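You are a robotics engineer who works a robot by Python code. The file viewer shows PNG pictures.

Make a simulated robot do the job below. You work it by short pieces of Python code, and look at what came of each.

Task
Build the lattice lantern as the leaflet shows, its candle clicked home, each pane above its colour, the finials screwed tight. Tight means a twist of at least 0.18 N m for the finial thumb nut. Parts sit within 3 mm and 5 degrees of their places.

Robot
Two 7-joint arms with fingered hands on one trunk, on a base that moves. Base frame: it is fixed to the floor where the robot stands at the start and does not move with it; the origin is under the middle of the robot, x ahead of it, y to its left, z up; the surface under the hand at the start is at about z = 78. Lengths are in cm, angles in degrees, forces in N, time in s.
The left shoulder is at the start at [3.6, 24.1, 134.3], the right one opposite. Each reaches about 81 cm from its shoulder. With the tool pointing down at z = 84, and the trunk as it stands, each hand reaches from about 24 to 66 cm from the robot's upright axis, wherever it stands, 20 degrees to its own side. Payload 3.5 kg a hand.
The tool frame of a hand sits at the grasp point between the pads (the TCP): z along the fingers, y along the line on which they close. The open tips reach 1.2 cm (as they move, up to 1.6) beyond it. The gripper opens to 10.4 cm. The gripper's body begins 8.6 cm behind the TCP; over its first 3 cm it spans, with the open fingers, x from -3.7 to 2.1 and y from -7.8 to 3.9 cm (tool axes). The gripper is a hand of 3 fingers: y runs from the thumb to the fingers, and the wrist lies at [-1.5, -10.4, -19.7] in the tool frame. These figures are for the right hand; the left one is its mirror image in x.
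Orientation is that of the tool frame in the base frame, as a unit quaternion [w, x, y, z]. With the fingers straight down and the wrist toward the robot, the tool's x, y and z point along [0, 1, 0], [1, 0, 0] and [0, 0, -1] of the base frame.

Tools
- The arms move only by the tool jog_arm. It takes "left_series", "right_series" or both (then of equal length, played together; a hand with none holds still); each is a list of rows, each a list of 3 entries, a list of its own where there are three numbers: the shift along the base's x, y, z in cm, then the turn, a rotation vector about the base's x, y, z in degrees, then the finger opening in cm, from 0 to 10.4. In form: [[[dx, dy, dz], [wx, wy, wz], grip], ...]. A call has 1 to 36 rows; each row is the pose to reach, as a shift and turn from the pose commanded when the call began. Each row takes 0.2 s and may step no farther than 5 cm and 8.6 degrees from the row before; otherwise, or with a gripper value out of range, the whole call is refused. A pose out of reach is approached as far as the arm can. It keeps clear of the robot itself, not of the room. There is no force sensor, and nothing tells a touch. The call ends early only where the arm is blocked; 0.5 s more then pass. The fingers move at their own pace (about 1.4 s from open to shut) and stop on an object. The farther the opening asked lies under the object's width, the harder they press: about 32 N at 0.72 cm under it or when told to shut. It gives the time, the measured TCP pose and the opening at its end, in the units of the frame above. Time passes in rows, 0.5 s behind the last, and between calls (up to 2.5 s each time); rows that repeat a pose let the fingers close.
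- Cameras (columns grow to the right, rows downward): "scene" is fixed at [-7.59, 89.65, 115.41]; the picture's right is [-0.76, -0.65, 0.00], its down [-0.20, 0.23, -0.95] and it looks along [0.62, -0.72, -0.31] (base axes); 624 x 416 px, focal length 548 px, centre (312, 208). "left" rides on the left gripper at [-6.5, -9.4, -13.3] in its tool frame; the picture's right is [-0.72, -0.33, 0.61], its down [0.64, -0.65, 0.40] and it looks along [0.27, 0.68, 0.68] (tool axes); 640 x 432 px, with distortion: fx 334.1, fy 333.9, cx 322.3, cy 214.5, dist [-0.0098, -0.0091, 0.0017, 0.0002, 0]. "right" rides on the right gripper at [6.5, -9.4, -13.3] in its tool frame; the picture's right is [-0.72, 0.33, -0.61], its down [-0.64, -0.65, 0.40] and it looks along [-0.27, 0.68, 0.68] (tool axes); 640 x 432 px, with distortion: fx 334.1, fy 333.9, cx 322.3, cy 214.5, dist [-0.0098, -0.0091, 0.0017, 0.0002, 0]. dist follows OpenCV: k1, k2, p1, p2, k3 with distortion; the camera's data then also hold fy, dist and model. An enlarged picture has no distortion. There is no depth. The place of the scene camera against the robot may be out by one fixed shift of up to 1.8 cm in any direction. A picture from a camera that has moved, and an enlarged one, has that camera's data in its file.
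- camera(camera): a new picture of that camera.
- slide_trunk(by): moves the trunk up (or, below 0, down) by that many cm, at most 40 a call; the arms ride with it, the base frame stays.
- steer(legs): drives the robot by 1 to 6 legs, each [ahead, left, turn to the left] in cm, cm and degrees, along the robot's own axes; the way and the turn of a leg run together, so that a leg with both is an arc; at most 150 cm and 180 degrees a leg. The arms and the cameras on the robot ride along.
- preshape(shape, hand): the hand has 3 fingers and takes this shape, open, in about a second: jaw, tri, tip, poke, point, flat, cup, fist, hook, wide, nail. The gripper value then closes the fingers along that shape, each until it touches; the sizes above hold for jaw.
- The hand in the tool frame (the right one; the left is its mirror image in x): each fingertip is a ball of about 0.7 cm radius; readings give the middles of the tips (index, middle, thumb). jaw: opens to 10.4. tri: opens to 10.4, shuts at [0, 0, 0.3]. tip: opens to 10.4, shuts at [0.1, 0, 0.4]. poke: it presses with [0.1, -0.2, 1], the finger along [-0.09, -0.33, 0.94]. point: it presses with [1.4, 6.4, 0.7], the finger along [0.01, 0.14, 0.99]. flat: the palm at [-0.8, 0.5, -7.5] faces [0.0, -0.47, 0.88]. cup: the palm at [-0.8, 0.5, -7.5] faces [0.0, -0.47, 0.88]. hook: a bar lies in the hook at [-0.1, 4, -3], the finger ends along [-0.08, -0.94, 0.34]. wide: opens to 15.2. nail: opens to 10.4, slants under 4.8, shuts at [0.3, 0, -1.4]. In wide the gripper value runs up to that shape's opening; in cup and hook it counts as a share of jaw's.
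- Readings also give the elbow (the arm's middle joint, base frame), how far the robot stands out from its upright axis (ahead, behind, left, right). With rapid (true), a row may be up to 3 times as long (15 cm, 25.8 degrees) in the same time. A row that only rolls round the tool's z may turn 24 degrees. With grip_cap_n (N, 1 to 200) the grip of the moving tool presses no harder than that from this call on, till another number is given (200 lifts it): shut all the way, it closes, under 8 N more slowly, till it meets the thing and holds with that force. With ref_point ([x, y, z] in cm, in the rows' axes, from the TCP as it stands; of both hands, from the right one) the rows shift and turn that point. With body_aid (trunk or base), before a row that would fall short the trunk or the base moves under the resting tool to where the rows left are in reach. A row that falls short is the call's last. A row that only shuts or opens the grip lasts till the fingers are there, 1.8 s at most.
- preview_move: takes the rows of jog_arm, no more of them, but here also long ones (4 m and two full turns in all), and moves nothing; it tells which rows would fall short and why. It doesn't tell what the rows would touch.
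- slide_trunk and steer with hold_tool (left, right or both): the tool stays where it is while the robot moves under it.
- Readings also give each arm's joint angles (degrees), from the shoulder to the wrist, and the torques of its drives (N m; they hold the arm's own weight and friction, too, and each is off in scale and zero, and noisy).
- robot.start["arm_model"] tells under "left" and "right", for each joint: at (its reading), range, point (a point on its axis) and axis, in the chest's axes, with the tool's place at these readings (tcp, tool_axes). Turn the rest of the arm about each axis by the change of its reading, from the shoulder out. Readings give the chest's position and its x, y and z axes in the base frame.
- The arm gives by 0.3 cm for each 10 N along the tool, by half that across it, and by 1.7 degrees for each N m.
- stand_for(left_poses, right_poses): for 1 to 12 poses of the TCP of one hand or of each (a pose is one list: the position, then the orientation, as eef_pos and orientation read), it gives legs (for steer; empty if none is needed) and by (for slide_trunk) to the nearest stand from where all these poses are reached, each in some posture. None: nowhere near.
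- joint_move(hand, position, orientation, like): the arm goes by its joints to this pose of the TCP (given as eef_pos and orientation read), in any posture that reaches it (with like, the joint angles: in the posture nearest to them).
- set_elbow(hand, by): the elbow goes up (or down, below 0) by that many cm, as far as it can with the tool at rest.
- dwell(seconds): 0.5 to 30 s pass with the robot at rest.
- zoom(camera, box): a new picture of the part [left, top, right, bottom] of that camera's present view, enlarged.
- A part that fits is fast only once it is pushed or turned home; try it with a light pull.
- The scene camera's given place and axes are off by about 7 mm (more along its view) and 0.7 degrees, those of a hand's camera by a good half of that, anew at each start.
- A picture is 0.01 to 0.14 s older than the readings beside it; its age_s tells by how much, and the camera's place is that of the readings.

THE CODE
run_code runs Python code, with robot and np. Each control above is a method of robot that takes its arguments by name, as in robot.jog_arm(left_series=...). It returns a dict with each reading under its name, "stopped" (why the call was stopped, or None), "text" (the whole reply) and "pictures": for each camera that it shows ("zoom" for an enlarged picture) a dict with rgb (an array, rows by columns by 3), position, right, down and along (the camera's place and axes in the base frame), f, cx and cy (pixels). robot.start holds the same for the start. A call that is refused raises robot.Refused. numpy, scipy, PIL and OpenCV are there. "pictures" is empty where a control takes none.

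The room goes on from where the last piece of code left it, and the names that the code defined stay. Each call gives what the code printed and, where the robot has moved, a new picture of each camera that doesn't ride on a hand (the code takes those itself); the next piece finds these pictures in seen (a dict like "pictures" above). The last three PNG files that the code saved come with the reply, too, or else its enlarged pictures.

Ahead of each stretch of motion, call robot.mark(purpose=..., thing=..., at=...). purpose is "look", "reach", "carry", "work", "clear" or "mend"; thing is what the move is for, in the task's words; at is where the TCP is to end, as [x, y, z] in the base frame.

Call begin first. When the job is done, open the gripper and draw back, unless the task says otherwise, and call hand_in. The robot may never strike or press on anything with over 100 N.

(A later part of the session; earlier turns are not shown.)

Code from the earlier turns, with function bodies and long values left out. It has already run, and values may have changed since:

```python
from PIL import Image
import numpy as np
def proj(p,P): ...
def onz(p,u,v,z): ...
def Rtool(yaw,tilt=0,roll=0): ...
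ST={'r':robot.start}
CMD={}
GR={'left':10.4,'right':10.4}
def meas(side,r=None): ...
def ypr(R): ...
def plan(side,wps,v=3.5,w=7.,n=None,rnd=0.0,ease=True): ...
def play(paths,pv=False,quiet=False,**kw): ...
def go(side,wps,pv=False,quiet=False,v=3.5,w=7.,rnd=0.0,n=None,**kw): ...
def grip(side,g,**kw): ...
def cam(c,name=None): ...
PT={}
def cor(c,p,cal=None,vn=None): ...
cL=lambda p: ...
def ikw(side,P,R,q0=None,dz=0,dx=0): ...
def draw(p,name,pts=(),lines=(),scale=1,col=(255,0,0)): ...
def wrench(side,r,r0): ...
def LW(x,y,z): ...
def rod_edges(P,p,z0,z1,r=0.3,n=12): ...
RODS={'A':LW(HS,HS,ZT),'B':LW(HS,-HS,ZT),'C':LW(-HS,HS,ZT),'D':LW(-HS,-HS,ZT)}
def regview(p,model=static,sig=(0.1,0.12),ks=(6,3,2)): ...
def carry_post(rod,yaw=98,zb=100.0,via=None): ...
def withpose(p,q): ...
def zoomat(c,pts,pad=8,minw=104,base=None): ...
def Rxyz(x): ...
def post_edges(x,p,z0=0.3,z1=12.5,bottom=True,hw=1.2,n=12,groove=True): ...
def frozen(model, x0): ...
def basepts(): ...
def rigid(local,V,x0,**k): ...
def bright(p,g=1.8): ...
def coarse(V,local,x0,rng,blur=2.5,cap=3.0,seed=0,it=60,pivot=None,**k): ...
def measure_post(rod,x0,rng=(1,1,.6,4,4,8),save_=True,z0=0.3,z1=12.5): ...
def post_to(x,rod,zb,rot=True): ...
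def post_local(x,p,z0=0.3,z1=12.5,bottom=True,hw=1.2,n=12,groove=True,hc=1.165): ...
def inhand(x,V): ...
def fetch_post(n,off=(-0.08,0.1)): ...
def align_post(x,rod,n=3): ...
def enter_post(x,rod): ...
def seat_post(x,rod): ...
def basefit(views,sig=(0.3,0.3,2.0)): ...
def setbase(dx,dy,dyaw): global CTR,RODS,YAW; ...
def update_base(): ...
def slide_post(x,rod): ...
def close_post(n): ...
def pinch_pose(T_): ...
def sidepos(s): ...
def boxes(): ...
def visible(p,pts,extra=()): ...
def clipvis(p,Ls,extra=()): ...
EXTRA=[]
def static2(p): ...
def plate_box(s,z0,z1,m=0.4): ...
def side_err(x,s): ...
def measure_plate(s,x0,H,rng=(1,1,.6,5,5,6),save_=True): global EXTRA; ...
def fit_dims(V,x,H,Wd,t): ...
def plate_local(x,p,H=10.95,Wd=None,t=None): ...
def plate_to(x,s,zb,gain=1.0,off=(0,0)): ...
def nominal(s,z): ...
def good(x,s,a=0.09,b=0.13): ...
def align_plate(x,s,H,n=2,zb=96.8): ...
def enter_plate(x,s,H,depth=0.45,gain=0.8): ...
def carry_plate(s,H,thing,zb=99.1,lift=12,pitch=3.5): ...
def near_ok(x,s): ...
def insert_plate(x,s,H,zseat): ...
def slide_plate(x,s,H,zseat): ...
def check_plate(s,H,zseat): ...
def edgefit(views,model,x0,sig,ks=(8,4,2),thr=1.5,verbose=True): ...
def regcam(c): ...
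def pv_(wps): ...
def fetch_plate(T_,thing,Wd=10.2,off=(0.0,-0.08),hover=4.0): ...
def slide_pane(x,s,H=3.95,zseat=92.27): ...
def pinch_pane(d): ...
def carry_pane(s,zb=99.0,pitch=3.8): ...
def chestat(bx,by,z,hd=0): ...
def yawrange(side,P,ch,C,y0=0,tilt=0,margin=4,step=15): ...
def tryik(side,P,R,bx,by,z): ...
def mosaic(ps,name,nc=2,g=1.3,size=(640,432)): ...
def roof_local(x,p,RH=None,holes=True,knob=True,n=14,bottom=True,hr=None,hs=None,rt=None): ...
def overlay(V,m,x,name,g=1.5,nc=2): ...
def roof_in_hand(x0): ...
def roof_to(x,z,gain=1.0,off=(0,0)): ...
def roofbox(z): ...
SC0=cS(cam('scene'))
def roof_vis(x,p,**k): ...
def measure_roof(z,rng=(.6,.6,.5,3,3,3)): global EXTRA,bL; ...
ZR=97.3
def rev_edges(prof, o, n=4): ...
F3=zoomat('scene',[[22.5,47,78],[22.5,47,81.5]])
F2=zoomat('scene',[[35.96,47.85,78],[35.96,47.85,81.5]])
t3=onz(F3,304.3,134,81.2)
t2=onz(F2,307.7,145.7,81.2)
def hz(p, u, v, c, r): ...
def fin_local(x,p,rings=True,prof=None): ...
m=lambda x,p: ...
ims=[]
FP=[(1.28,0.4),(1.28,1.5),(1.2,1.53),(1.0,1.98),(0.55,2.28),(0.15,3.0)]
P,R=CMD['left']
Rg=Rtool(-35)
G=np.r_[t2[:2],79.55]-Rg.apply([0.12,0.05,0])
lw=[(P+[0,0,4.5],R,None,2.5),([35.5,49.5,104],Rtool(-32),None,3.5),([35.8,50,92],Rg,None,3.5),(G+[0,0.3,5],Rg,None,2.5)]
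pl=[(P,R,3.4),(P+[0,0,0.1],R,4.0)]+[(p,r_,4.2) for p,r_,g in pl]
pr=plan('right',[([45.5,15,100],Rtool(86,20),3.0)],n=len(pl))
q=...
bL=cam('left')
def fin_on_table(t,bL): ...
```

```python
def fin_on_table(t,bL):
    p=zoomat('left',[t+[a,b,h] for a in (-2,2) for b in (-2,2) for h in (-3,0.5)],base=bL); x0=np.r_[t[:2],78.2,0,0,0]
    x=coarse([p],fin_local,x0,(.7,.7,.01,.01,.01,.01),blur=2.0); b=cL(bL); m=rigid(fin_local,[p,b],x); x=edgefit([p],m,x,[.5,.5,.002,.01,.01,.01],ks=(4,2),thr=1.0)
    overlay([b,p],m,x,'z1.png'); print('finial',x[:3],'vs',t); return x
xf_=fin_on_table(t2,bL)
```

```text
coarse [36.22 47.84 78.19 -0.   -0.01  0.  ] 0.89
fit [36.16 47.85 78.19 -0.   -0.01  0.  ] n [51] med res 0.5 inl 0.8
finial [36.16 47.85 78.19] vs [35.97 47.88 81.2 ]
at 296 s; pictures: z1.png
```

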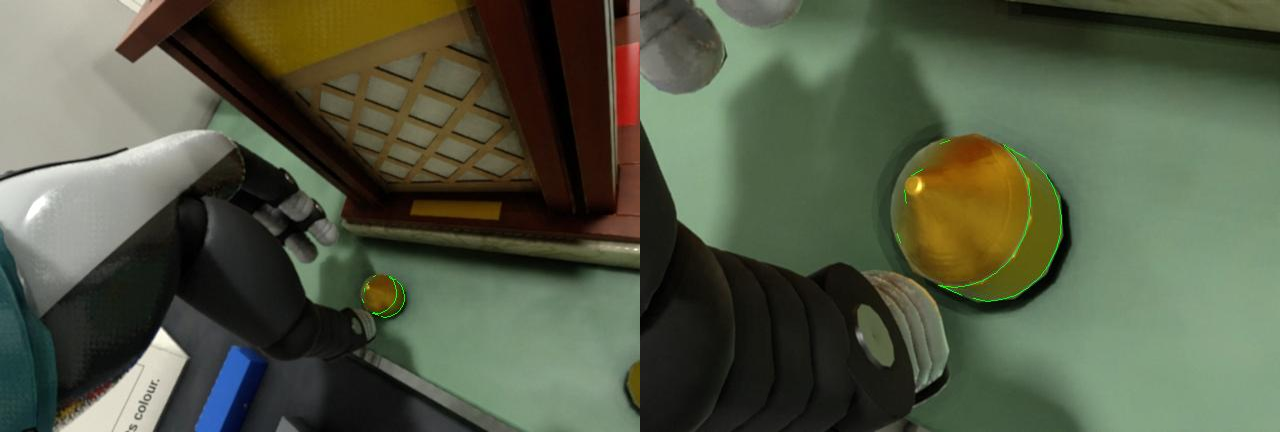

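```python
G=np.r_[36.12,47.83,79.5]-Rg.apply([0.12,0.05,0])
r=go('left',[(G,Rg,3.9,1.6)])
bL=cam('left'); a=zoomat('left',[G+[a_,a_,h] for a_ in (-3,3) for h in (-3,3)],base=bL); b=zoomat('scene',[G+[a_,a_,h] for a_ in (-2,2) for h in (-2,3)]); mosaic([a,b],'z1.png')
```

```text
t 297.1 stopped: None
left P [35.84 47.85 79.63] ypr [-34.97  -0.05  -0.1 ] w 3.95 | cmd [36.01 47.76 79.5 ] [-35.  -0.   0.] 
   q [9.3, 24.1, -26.6, 78.2, 40.4, -40.4, -24.0] elbow [2.93, 62.73, 109.02] 
   tq [6.85, 2.72, 3.14, 4.21, 0.13, 0.52, 0.07] tips [[-0.57, 2.68, 0.45], [1.12, 2.76, 0.42], [0.09, -2.84, 0.34]]
chest [-5.22, 27.29, 136.4] pitch 2.1 base [-6.48, 27.63, 0.1]
at 297 s; pictures: scene, z1.png
```

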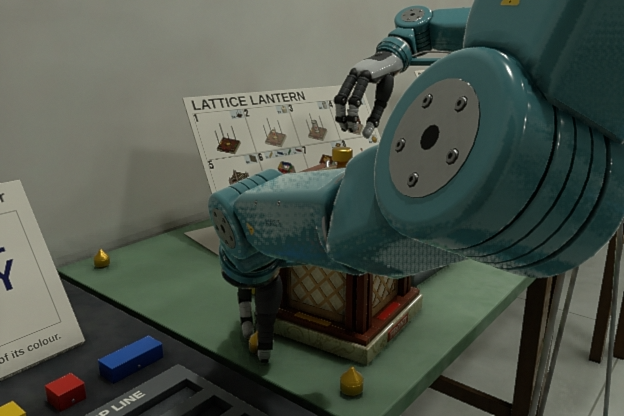

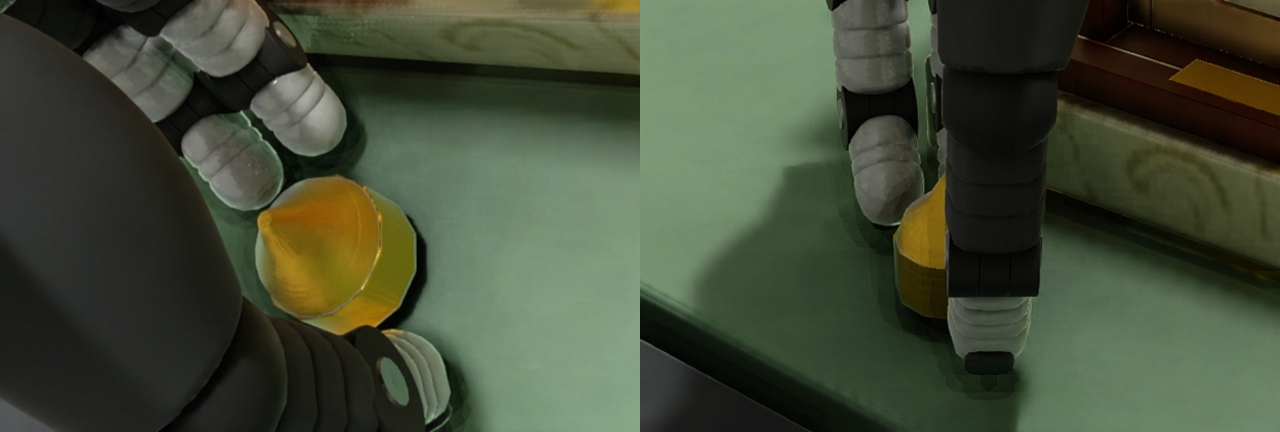

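```python
def goldmask(p):
    import cv2
    hsv=cv2.cvtColor(np.asarray(p['rgb']).astype(np.uint8),cv2.COLOR_RGB2HSV).astype(float)
    return (hsv[...,0]>=12)&(hsv[...,0]<=36)&(hsv[...,1]>140)&(hsv[...,2]>25)
def fin_in_hand(z=1.35,name='z1.png'):
    P,R=meas('left'); bL=cam('left'); c=P+R.apply([0.15,0,z]); p=zoomat('left',[P+[a,b,h] for a in (-1.8,1.8) for b in (-1.8,1.8) for h in (-1.5,1.8)],base=bL); x0=np.r_[c,0,0,0]
    x=coarse([p],fin_local,x0,(.5,.5,.01,6,6,.01),blur=2.0); m=rigid(fin_local,[p],x); x=edgefit([p],m,x,[.5,.5,.002,3,3,.01],ks=(4,2),thr=1.0)
    draw(bright(p,1.5),name,lines=m(x,p),col=(0,255,0),scale=2); print('in tool',R.inv().apply(x[:3]-P),'axis',np.degrees(R.inv().apply(Rxyz(x).apply([0,0,-1]))[:2])); return x,p
x,p0=fin_in_hand(1.38,'z2.png')
r=grip('left',0.0,grip_cap_n=10,quiet=True); print(r['left_width'],r['left_fingertips'],r['time'])
x,p1=fin_in_hand(1.38)
```

```text
coarse [36.16 47.76 78.25  0.35 -4.08 -0.01] 0.94
fit [36.05 47.75 78.25  0.14 -0.74 -0.01] n [53] med res 0.51 inl 0.72
in tool [0.04 0.23 1.38] axis [0.64 0.58]
1.81 [[-0.65, 1.51, 0.43], [1.07, 1.52, 0.37], [0.02, -1.81, 0.31]] 298.8
coarse [35.94 47.92 78.24  1.84  2.26 -0.  ] 0.6
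fit [36.03 47.86 78.24  0.54  0.79 -0.  ] n [41] med res 0.53 inl 0.78
in tool [0.1  0.19 1.37] axis [-0.01 -0.96]
at 299 s; pictures: scene, z2.png, z1.png
```

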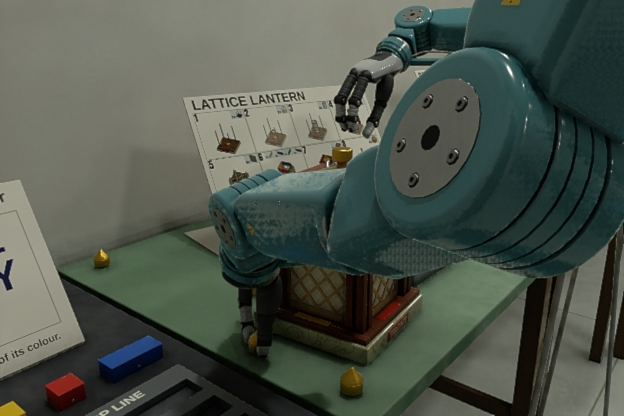

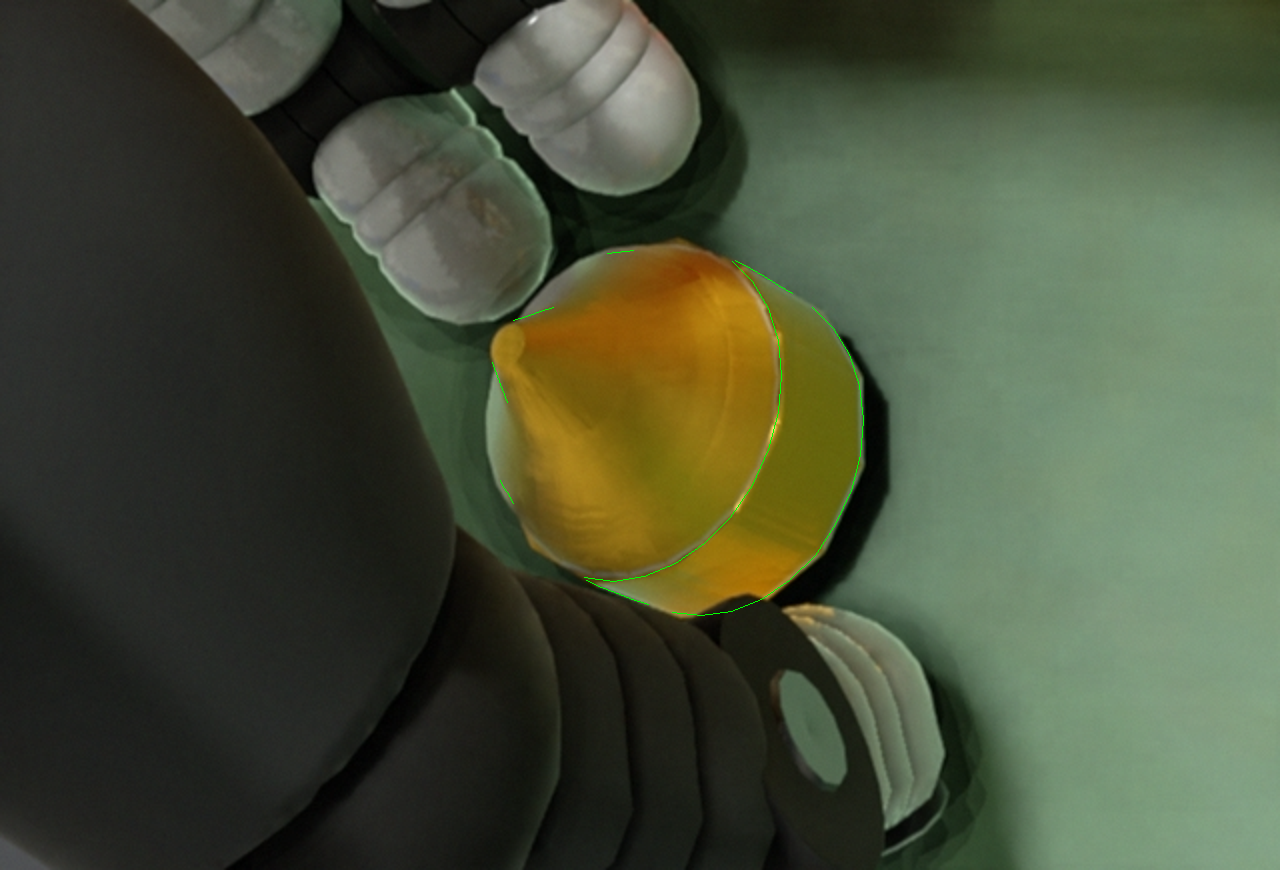

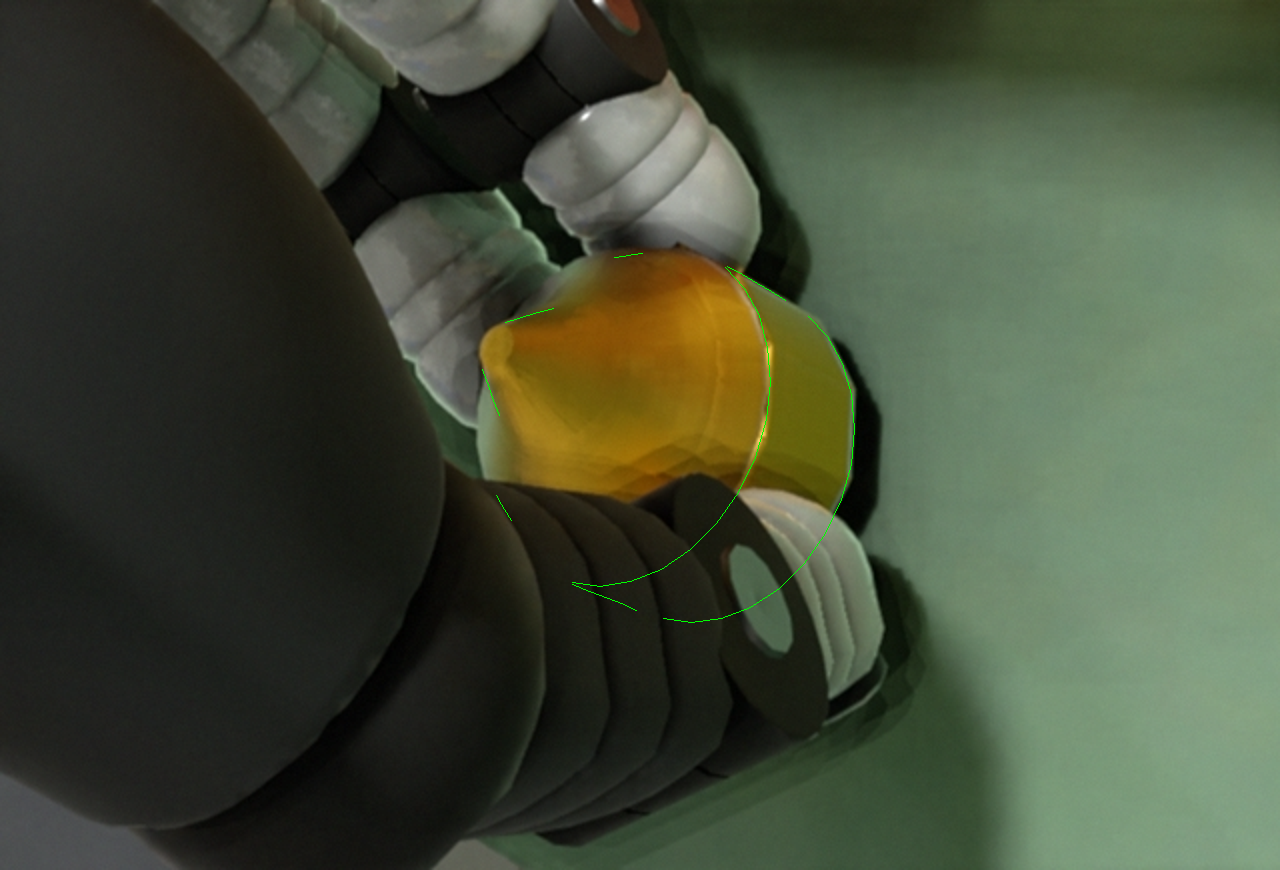

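```python
P,R=CMD['left']; Y0=45; Rh=Rtool(Y0); H=np.r_[RODS['D'][:2],100.35]-Rh.apply([0.15,0.05,0])
wps=[(P+[0,0.2,3],R,None,1.6),(P+[-0.5,2.2,12],R,None,3.5),([34.5,49.3,101.5],Rtool(-30),None,3.5),([29,41,103.5],Rtool(5),None,3.5),(H+[0,1,2.3],Rh,None,3.5),(H,Rh,None,1.2)]
pl=plan('left',wps,rnd=1.0,w=8.); print(len(pl))
play({'left':pl},pv=True)
# preview of the stroke in long rows
P0,R0=CMD['left']
def prevseq(side,poses,g):
    P0,R0=CMD[side]; rows=[]; 
    for P_,yaw in poses:
        rows.append([(np.array(P_)-P0).tolist(),[0,0,float(yaw-ypr(R0)[0])],g])
    return robot.preview_move(**{side+'_series':rows})['text']
seq=[(P+[0,2,22],-30),(H,Y0)]+[(H-[0,0,1],y) for y in range(Y0-24,-240,-24)]
print([s[1] for s in seq]); print(prevseq('left',seq,0.0))
```

```text
20
20 rows; every row is in reach
left fingertips at the last pose, as now bent (base frame): [[30.0, 29.0, 100.2], [28.8, 30.2, 100.2], [27.2, 27.1, 100.3]]
[-30, 45, 21, -3, -27, -51, -75, -99, -123, -147, -171, -195, -219]
every row is in reach
left fingertips at the last pose, as now bent (base frame): [[27.7, 29.8, 99.2], [26.6, 28.5, 99.2], [29.9, 27.3, 99.3]]
at 299 s; pictures: scene
```

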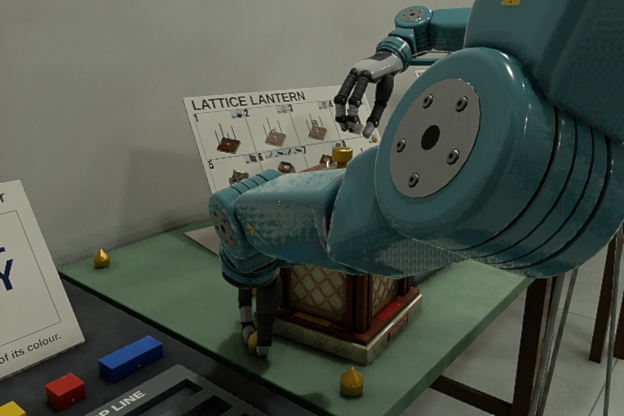

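```python
q=np.array(ST['r']['left_joint angles'])
for p,r_,g in pl[2::4]+[pl[-1]]: q,e,el=ikw('left',p,r_,q0=q)
print(q,el)
for y in range(Y0,-240,-36):
    q,e,el=ikw('left',H-[0,0,1],Rtool(y),q0=q); print(y,q,e,el)
```

```text
[   9.  -18.  -46.  102.  -49. -113.   70.] [  2.1  40.2 108.7]
45 [   8.  -17.  -46.  101.  -49. -111.   72.] 0.0 [  1.8  40.4 108.5]
9 [   9.   -3.  -49.  116.  -28. -100.   49.] 0.0 [  2.2  47.7 106.7]
-27 [ 14.  11. -47. 121.   2. -87.  25.] 0.0 [  4.9  54.9 107.4]
-63 [ 22.  19. -45. 116.  35. -78.  -7.] 0.0 [  8.9  59.1 109.6]
-99 [ 32.  17. -45. 102.  61. -84. -45.] 0.0 [ 13.2  58.2 111.8]
-135 [ 42.  10. -50.  84.  74. -99. -78.] 0.0 [ 17.7  54.4 114.6]
-171 [  52.    1.  -59.   69.   77. -112. -109.] 0.0 [ 20.8  49.6 117.9]
-207 [  64.   -4.  -82.   62.   85. -114. -137.] 0.0 [ 23.4  46.3 122.7]
at 299 s; pictures: none, as the robot has not moved
```

```python
robot.mark(purpose='carry',thing='finial',at=(H-[0,0,0.8]).tolist())
r=play({'left':pl})
bL=cam('left'); bR=cam('right'); pts=[RODS['D']+[a,a,h] for a in (-2,2) for h in (-2,4)]
mosaic([bL,bR,zoomat('left',pts,base=bL),zoomat('right',pts,base=bR)],'z1.png')
```

```text
t 304.6 stopped: None
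left P [ 28.27  28.36 100.59] ypr [44.82 -0.21 -0.09] w 1.66 | cmd [ 28.57  28.34 100.35] [45. -0.  0.] 
   q [76.0, 0.1, -107.1, 103.3, 52.8, -110.4, 151.4] elbow [25.64, 49.02, 127.09] 
   tq [11.28, -0.75, 5.59, 1.37, -0.46, -0.51, 0.02] tips [[-0.64, 1.49, 0.4], [1.07, 1.33, 0.36], [-0.13, -1.86, 0.29]]
chest [-5.22, 27.28, 136.45] pitch 2.0 base [-6.48, 27.63, 0.1]
at 305 s; pictures: scene, z1.png
```

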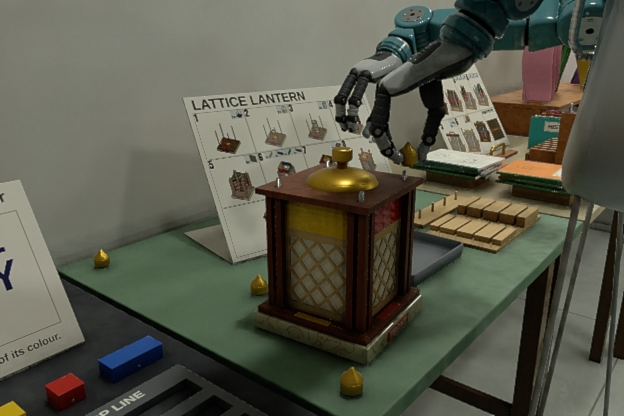

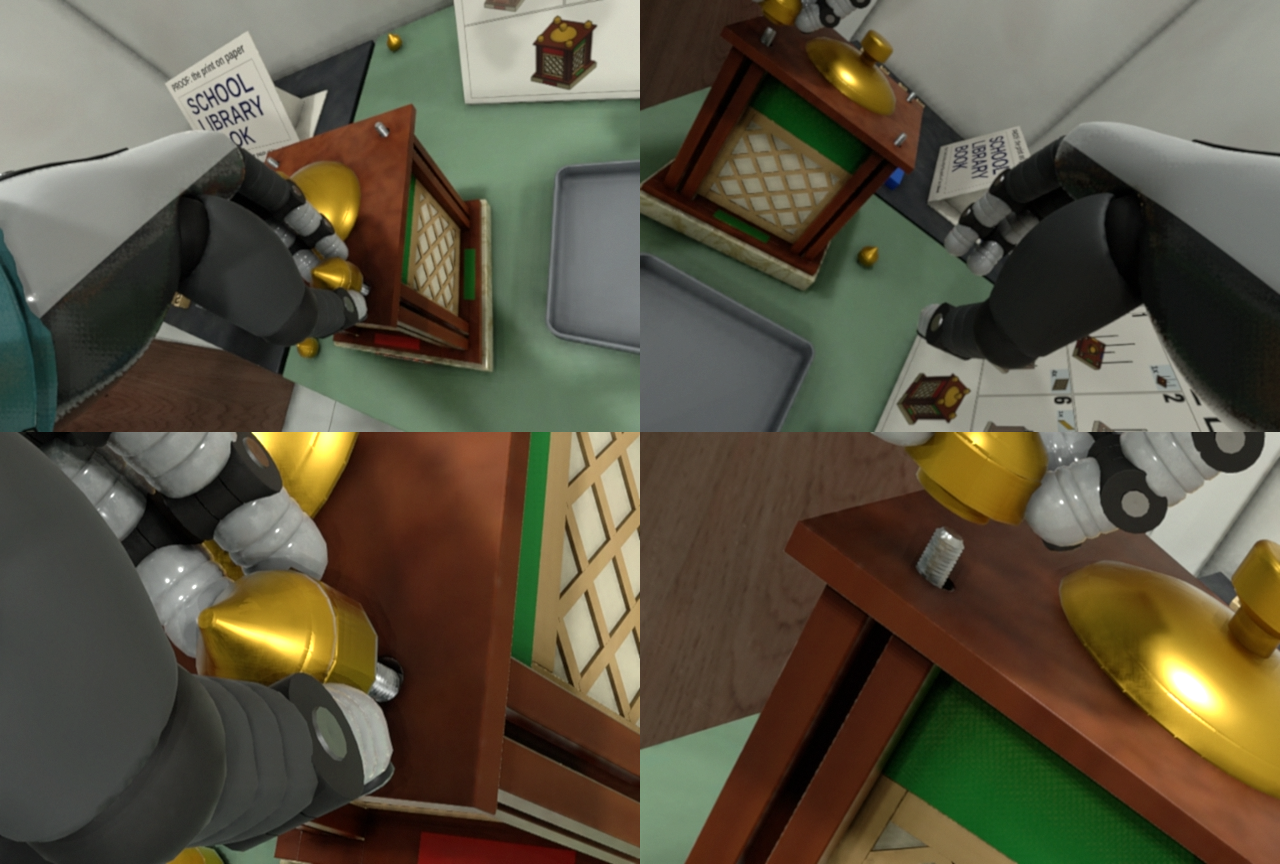

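```python
update_base()
a=zoomat('scene',[RODS['D']+[a,a,h] for a in (-1,1) for h in (-2,4)]); b=zoomat('right',[RODS['D']+[a,a,h] for a in (-1,1) for h in (-1,3)],base=bR)
x,p=fin_in_hand(1.38,'z2.png')
mosaic([a,b],'z1.png',g=1.5,size=(960,640))
```

```text
fit [ 0.03 -0.02 -0.03] n [105, 101] med res 0.6 inl 0.77
coarse [28.13 28.39 99.22 -0.03  0.18  0.  ] 0.62
fit [28.14 28.41 99.22 -0.03  0.04  0.  ] n [34] med res 0.62 inl 0.79
in tool [ 0.13 -0.05  1.37] axis [0.1  0.16]
at 305 s; pictures: z2.png, z1.png
```

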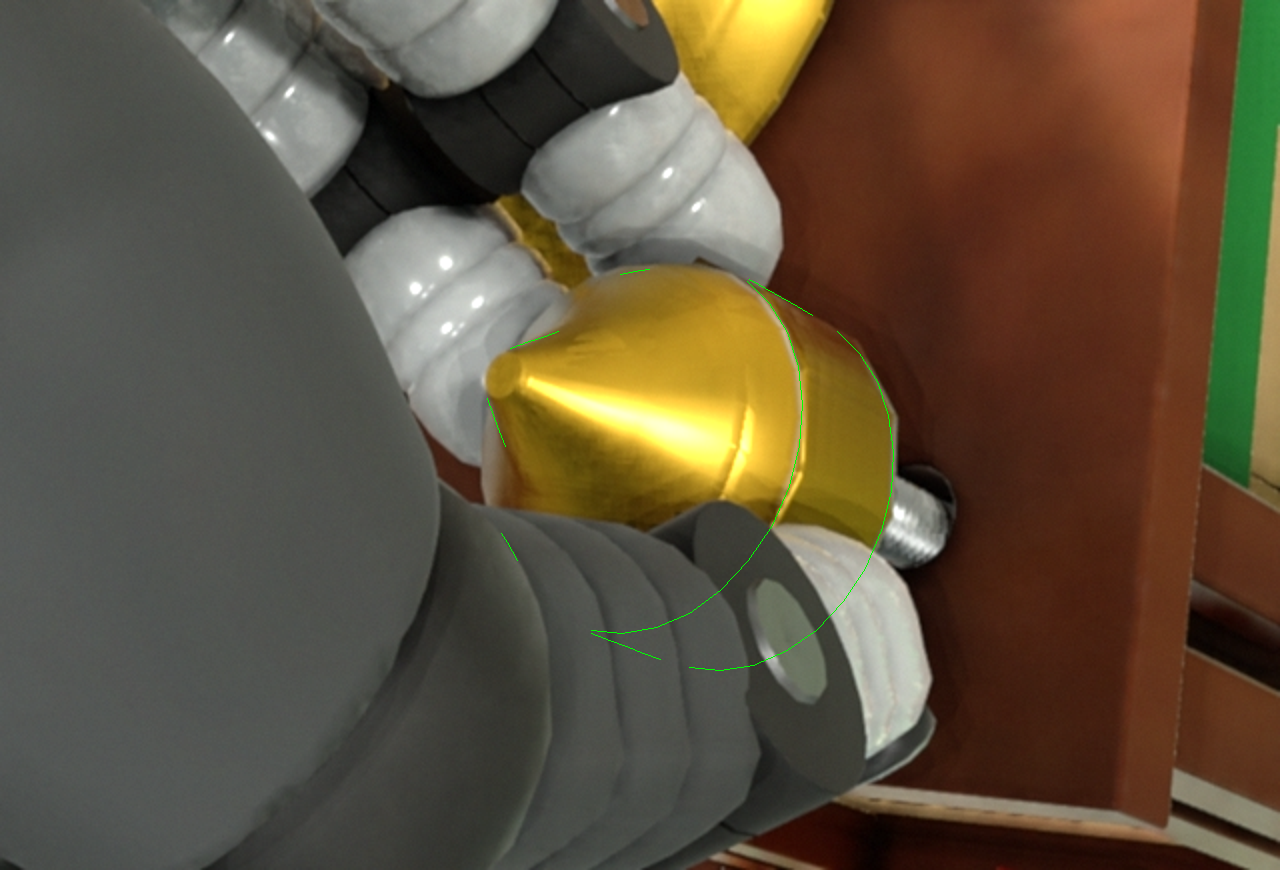

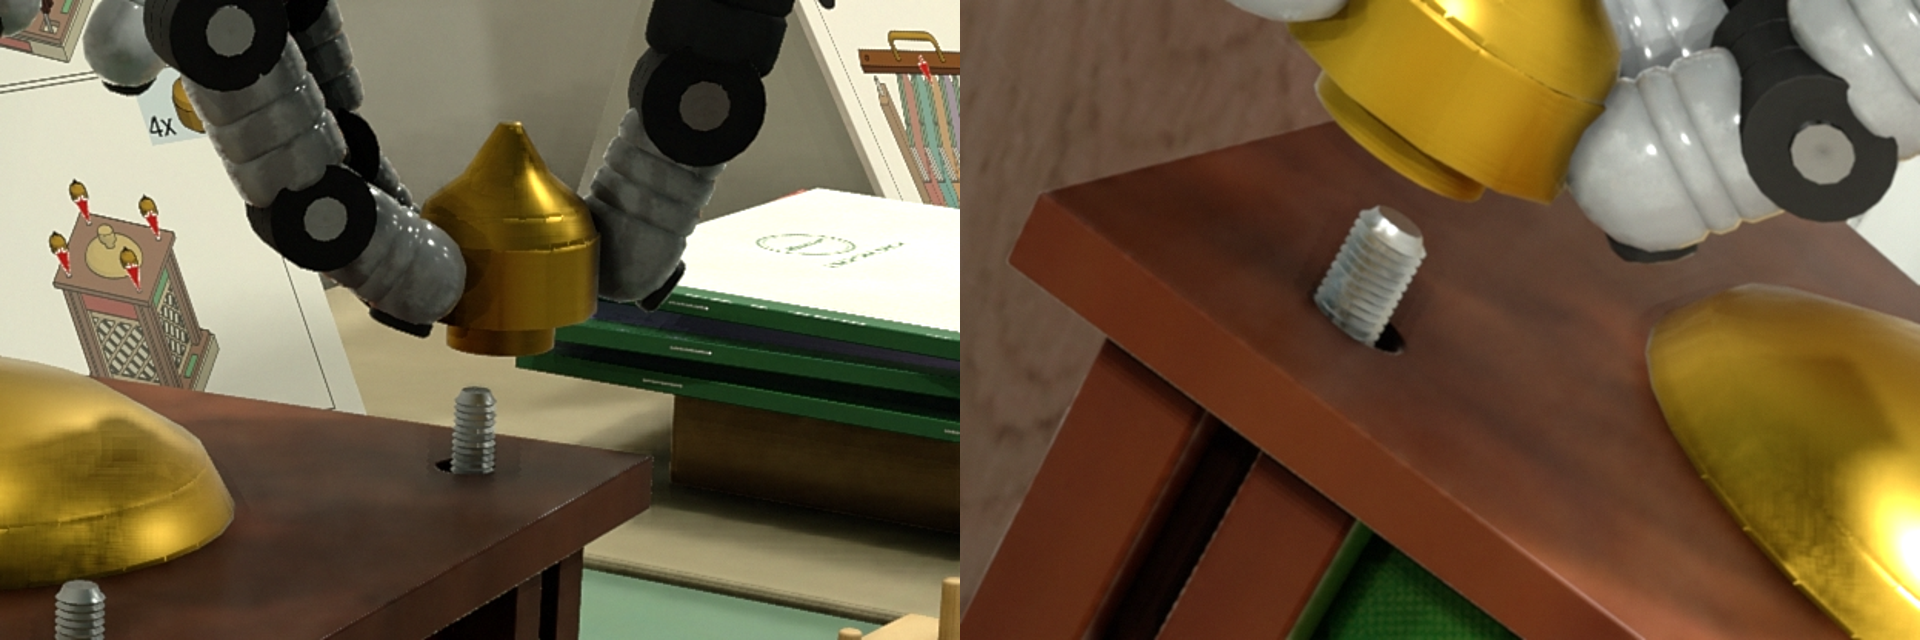

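```python
from matplotlib.path import Path as _Path
```

```text
Traceback (most recent call last):
  File "code162", line 1, in <module>
    from matplotlib.path import Path as _Path
ModuleNotFoundError: No module named 'matplotlib'
at 305 s; pictures: none, as the robot has not moved
```

```python
import cv2
HM={'left':np.zeros((432,640),np.uint8),'right':np.zeros((432,640),np.uint8)}
cv2.fillPoly(HM['left'],[np.array([[0,165],[215,118],[270,150],[330,205],[372,270],[385,330],[300,372],[180,305],[120,385],[60,432],[0,432]])],1)
cv2.fillPoly(HM['right'],[np.array([[640,145],[440,112],[380,155],[320,200],[295,245],[270,325],[360,378],[500,320],[540,400],[580,432],[640,432]])],1)
def splitv(Ls,fn,nmin=2):
    out=[]
    for L in Ls:
        v=fn(L); i=0
        while i<len(L):
            if v[i]:
                j=i
                while j<len(L) and v[j]: j+=1
                if j-i>=nmin: out.append(L[i:j])
                i=j
            else: i+=1
    return out
def seghit(o,W,A,B,r):
    t=np.linspace(0.02,1,150); Q=W[:,None]+t[None,:,None]*(o-W)[:,None]; d=B-A; s=np.clip(((Q-A)@d)/(d@d+1e-9),0,1)
    return (np.linalg.norm(Q-A-s[...,None]*d,axis=-1)<r).any(1)
def handcaps(side='left'):
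    P,R=meas(side); s=1 if side=='left' else -1; T=np.array(ST['r'][side+'_fingertips']); caps=[]
    for t in T[:2]:
        k1=t+[0,1.6,-1.1]; k2=t+[0,2.6,-4.0]; k3=np.array([t[0],2.6,-8.5]); caps+=[(t,k1,0.8),(k1,k2,0.95),(k2,k3,1.2)]
    t=T[2]; k1=t+[0,-1.1,-2.3]; k2=t+[0,-2.0,-5.5]; caps+=[(t,k1,0.85),(k1,k2,1.15),(k2,np.array([0,-4,-10]),2.2),(np.array([0,0,-9]),np.array([1.5*s,-10.4,-19.7]),4.2)]
    return [(P+R.apply(a),P+R.apply(b),r) for a,b,r in caps]
def notbyhand(p,W,side='left'):
    v=np.ones(len(W),bool); o=np.asarray(p['position'])
    for A,B,r in CAPS: v&=~seghit(o,W,A,B,r)
    return v
def camof(p):
    o=np.asarray(p['position'])
    if np.linalg.norm(o-SC0['position'])<4: return 'scene'
    return 'left' if np.linalg.norm(o-meas('left')[0]-meas('left')[1].apply([-6.5,-9.4,-13.3]))<3 else 'right'
BASE={}
def ownmask(p,W):
    c=camof(p)
    if c=='scene': return np.ones(len(W),bool)
    b=BASE[c]; uv=np.round(proj(b,W)).astype(int); ins=(uv[:,0]>3)&(uv[:,0]<637)&(uv[:,1]>3)&(uv[:,1]<429)&((W-b['position'])@b['along']>1)
    return ins&(HM[c][np.clip(uv[:,1],0,431),np.clip(uv[:,0],0,639)]==0)
def domefree(p,W):
    o=np.asarray(p['position']); t=np.linspace(0.005,1,200); Q=W[:,None]+t[None,:,None]*(o-W)[:,None]-XR[:3]; rr=np.hypot(Q[...,0],Q[...,1]); h=Q[...,2]
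    v=~(((rr/4.9)**2+(h/2.5)**2<1)&(h>0)|((rr<1.5)&(h>2)&(h<4.6))).any(1)
    for k in FINS: v&=~seghit(o,W,np.r_[RODS[k][:2],98],np.r_[RODS[k][:2],99.5],1.5)
    return v
FINS=[]; XR=np.array([33.59,34.95,97.28,0,0,7.44]); _S3={}
def static3(p):
    key=(id(p),tuple(np.round(p['position'],4)))
    if key in _S3: return _S3[key]
    global EXTRA
    EXTRA=roofbox(ZR-0.05)[:1]; Ls=static2(p); EXTRA=[]
    Ls+=[XR[:3]+Rxyz(XR).apply(L) for L in roof_local(XR,p,knob=False,holes=False,n=20)]
    for k,P in RODS.items():
        if k not in FINS: Ls+=rod_edges(P,p,97.5,98.1,n=5,r=0.28)
    Ls=splitv(Ls,lambda W:ownmask(p,W)&domefree(p,W)&(notbyhand(p,W) if camof(p)!='left' else True)); _S3.clear(); _S3[key]=Ls; return Ls
def regcam3(c):
    base=cam(c); BASE[c]=cor(c,base); w=zoomat(c,[LW(a,b,z) for a in (-8,8) for b in (-8,8) for z in (82,98.5)],base=base); return base,regview(w,static3,sig=(0.15,0.15),ks=(8,4,2))
CAPS=handcaps(); bR,wR=regcam3('right'); bL,wL=regcam3('left'); wS=zoomat('scene',[LW(a,b,z) for a in (-8,8) for b in (-8,8) for z in (93,101)])
overlay([wR,wL,wS],lambda x,p:static3(p),None,'z1.png')
```

```text
fit [-0.04 -0.1   0.14  0.    0.28 -0.05] n [184] med res 0.31 inl 0.89
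fit [-0.12  0.06  0.12 -0.06 -0.02 -0.13] n [173] med res 0.33 inl 0.95
at 305 s; pictures: z1.png
```

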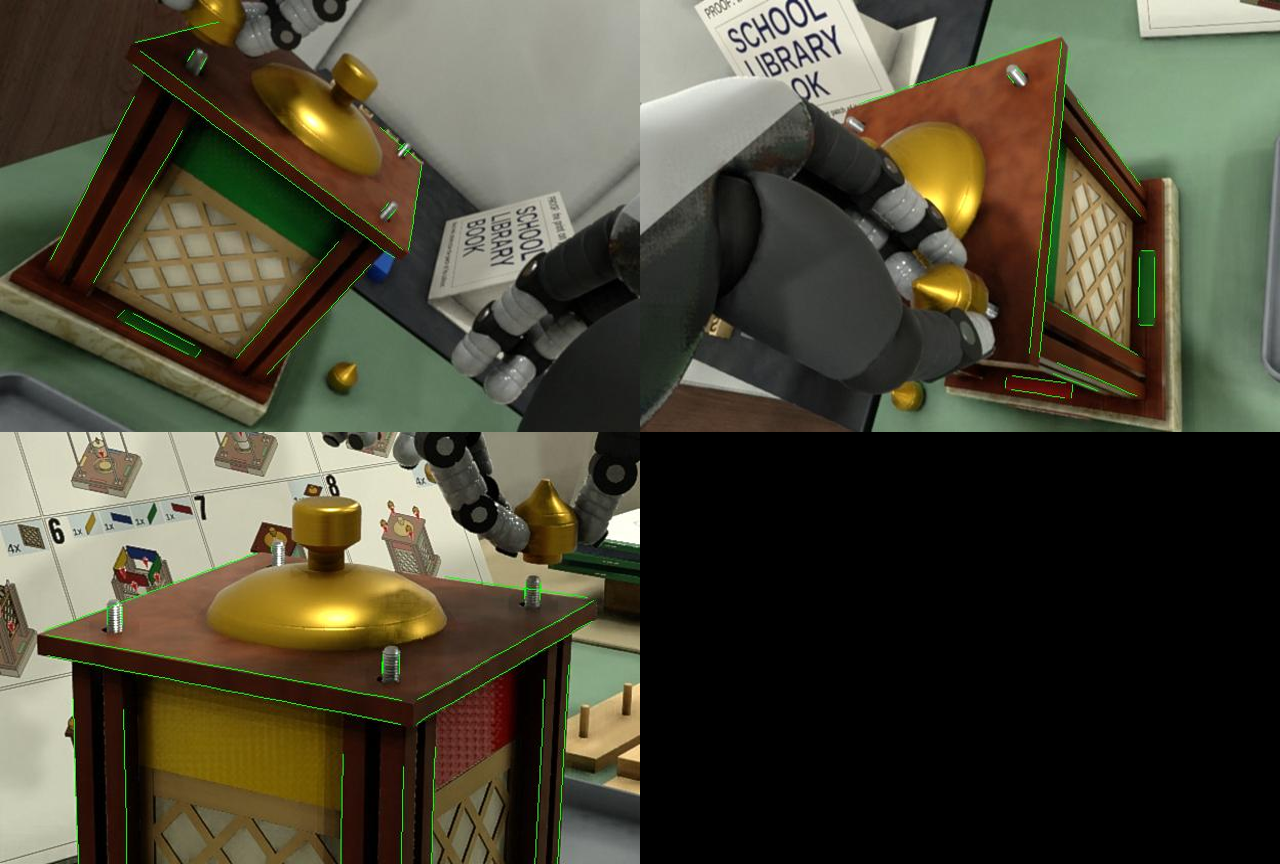

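```python
FP=[(1.28,0.39),(1.28,1.5),(1.2,1.53),(1.0,1.98),(0.55,2.28),(0.15,3.0)]
def fin_vis(x,p,hand=True):
    R=Rxyz(x); c=np.asarray(x[:3]); o=R.inv().apply(np.asarray(p['position'])-c); Ls,v,w=rev_edges([FP[0],FP[1]],o,6); Ls+=rev_edges(FP[2:4],o,4)[0]+rev_edges(FP[4:6],o,6)[0]
    t=np.radians(np.linspace(-80,80,20)); e=np.outer(np.cos(t),v)+np.outer(np.sin(t),w); el=np.degrees(np.arctan2(o[2],np.hypot(o[0],o[1])))
    Ls+=[1.27*e+[0,0,FP[0][1]],1.27*e+[0,0,FP[1][1]]]
    if el<28: Ls+=[0.78*e]+rev_edges([(0.78,0),(0.78,0.22)],o,3)[0]
    if el<35: Ls+=[-0.14*e[[4,8,11,15]]+[0,0,3.0]]
    cm=camof(p)
    def vis(L):
        W=c+R.apply(L); vv=domefree(p,W)
        if cm=='right': vv&=ownmask(p,W)
        if hand: vv&=notbyhand(p,W+0.25*(np.asarray(p['position'])-W)/np.linalg.norm(np.asarray(p['position'])-W,axis=1)[:,None])
        return vv
    return splitv(Ls,vis)
def measure_fin(k,z,rng=(.6,.6,.5,4,4,.001),cams=('scene','right','left'),name='z1.png',c0=None,tsig=3,verbose=True):
    global CAPS,bR,bL
    CAPS=handcaps(); c=np.r_[RODS[k][:2] if c0 is None else c0[:2],z]; pts=[c+[a,b,h] for a in (-1.7,1.7) for b in (-1.7,1.7) for h in (-1.5,3.3)]; V=[]
    for cm in cams:
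        if cm=='scene':
            w=regview(zoomat('scene',[LW(a,b,z_) for a in (-8,8) for b in (-8,8) for z_ in (93,101)]),static3,sig=(0.03,0.02),ks=(4,2)); V.append(withpose(zoomat('scene',pts),w))
        else:
            b,w=regcam3(cm); V.append(withpose(zoomat(cm,pts,base=b),w))
            if cm=='left': bL=b
            else: bR=b
    x0=np.r_[c,0,0,0]; V=[p for p in V if len(fin_vis(x0,p))]
    x=coarse(V,fin_vis,x0,rng,blur=2.0); m=rigid(fin_vis,V,x); x=edgefit(V,m,x,[.5,.5,.5,tsig,tsig,.001],ks=(4,3,2),thr=1.0)
    P,R=meas('left'); print('>> foot-rod',(x[:3]-RODS[k]).round(3).tolist(),'z',round(x[2],3),'tilt',x[3:5],'in cmd tool',CMD['left'][1].inv().apply(x[:3]-CMD['left'][0]))
    overlay(V,lambda x_,p:m(x_,p)+rod_edges(RODS[k],p,97.35,min(98.2,max(97.4,x[2])),n=3,r=0.28),x,name); return x,V
x,V=measure_fin('D',99.05,c0=[28.15,28.4])
```

```text
fit [-0.01  0.03 -0.01  0.01  0.    0.  ] n [186] med res 0.32 inl 0.92
fit [-0.04 -0.1   0.15 -0.01  0.29 -0.05] n [184] med res 0.34 inl 0.89
fit [-0.12  0.06  0.12 -0.06 -0.01 -0.13] n [173] med res 0.3 inl 0.95
coarse [28.18 28.42 99.11  0.97  1.52 -0.  ] 0.75
fit [28.22 28.32 99.15 -0.54  0.29 -0.  ] n [75, 61, 33] med res 0.42 inl 0.79
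>> foot-rod [-0.276, -0.157, 0.849] z 99.148 tilt [-0.54  0.29] in cmd tool [ 0.23 -0.26  1.2 ]
at 305 s; pictures: z1.png
```

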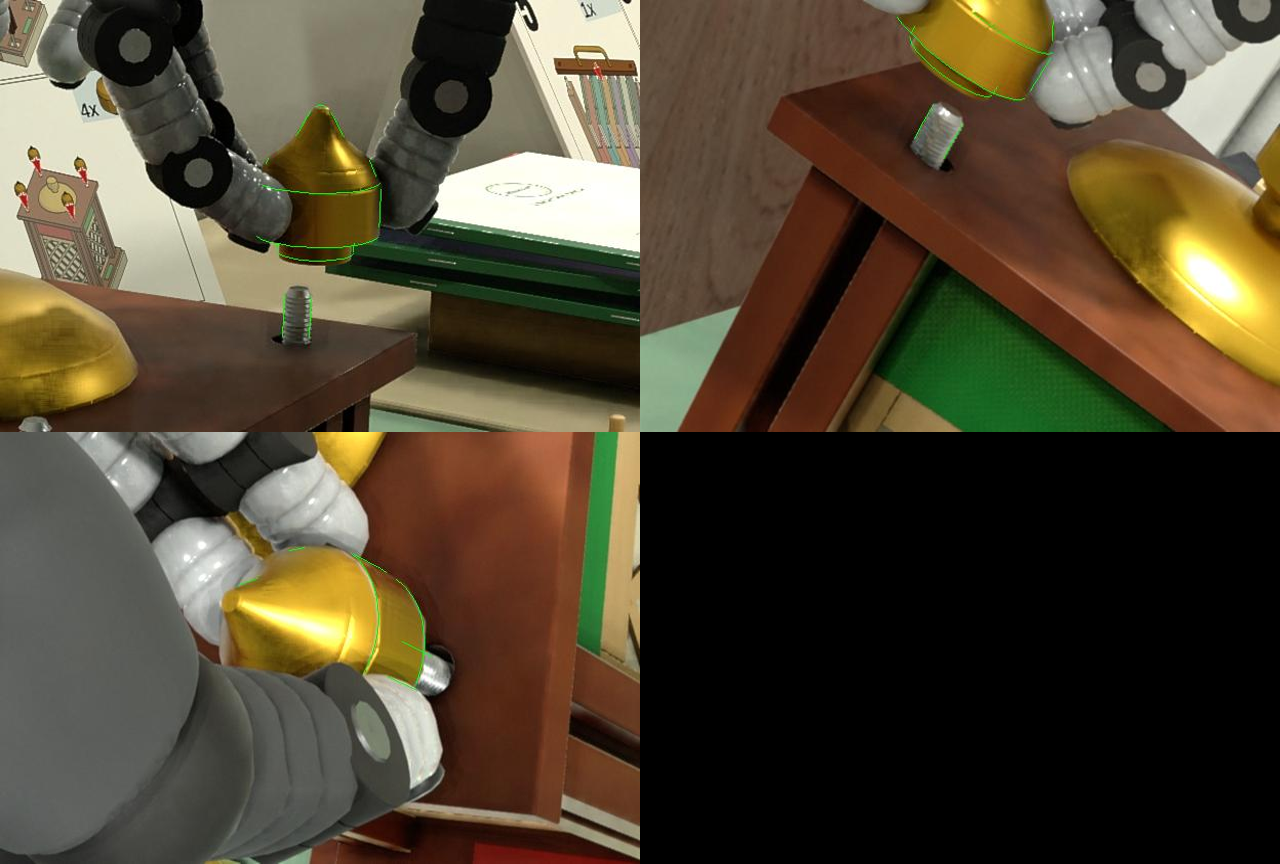

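```python
def fin_to(x,k,z,gain=1.0,rows=(0.55,1)):
    P,R=CMD['left']; d=np.r_[(RODS[k][:2]-x[:2])*gain,z-x[2]]
    return play({'left':[(P+d*[1,1,t],R,GR['left']) for t in rows]},quiet=True)
r0=ST['r']; r=fin_to(x,'D',98.45); print(wrench('left',r,r0))
x,V=measure_fin('D',98.45,rng=(.4,.4,.3,3,3,.001))
```

```text
(array([ 1. , -5.5, -2.1]), array([ 1.33, -0.06,  0.4 ]), array([ 0.6, -1.8, -1.5]))
fit [-0.01  0.03 -0.01  0.01  0.    0.  ] n [185] med res 0.29 inl 0.9
fit [-0.05 -0.11  0.15  0.    0.27 -0.05] n [187] med res 0.34 inl 0.89
fit [-0.05 -0.06  0.03 -0.04 -0.08 -0.03] n [168] med res 0.3 inl 0.96
coarse [28.5  28.58 98.39  1.74  0.63 -0.  ] 0.75
fit [28.5  28.54 98.42  0.51  0.14 -0.  ] n [80, 72, 31] med res 0.66 inl 0.7
>> foot-rod [0.008, 0.061, 0.12] z 98.418 tilt [0.51 0.14] in cmd tool [ 0.27 -0.21  1.23]
at 305 s; pictures: scene, z1.png
```

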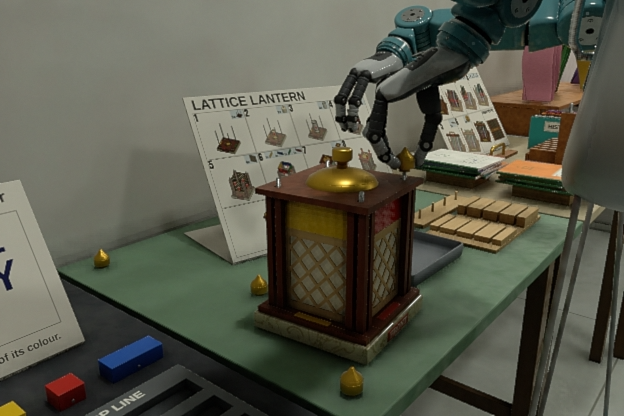

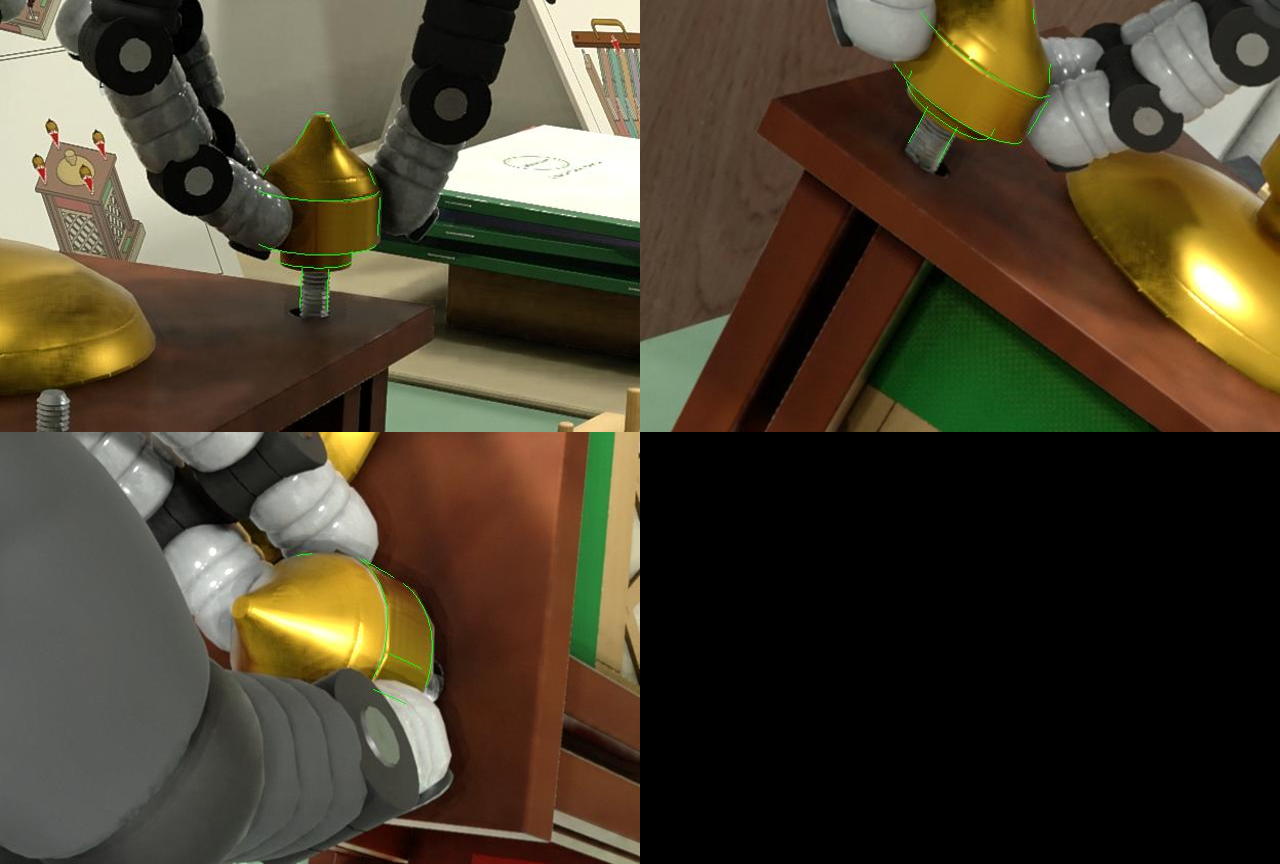

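```python
r0=ST['r']; z0=x[2]; r=fin_to(x,'D',97.97,gain=0.6,rows=(0.35,0.7,1)); print(wrench('left',r,r0),np.array(r['left_eef_pos'])-CMD['left'][0],r['left_fingertips'])
x,V=measure_fin('D',98.1,rng=(.3,.3,.3,4,4,.001))
```

```text
(array([2.3, 2.9, 1.5]), array([-0.41,  0.3 , -0.25]), array([1.7, 1.8, 1.3])) [-0.11  0.05  0.33] [[-0.64, 1.49, 0.4], [1.07, 1.33, 0.36], [-0.06, -1.88, 0.28]]
fit [-0.01  0.04 -0.01  0.01  0.    0.  ] n [179] med res 0.32 inl 0.91
fit [-0.09 -0.12  0.16 -0.01  0.25 -0.1 ] n [183] med res 0.35 inl 0.89
fit [-0.05  0.    0.02 -0.04 -0.03 -0.06] n [167] med res 0.32 inl 0.96
coarse [28.52 28.5  97.99  0.56  1.72 -0.  ] 0.77
fit [28.54 28.53 97.99  0.65  1.22 -0.  ] n [83, 69, 35] med res 1.02 inl 0.6
>> foot-rod [0.049, 0.05, -0.304] z 97.995 tilt [0.65 1.22] in cmd tool [ 0.26 -0.16  1.21]
at 306 s; pictures: scene, z1.png
```

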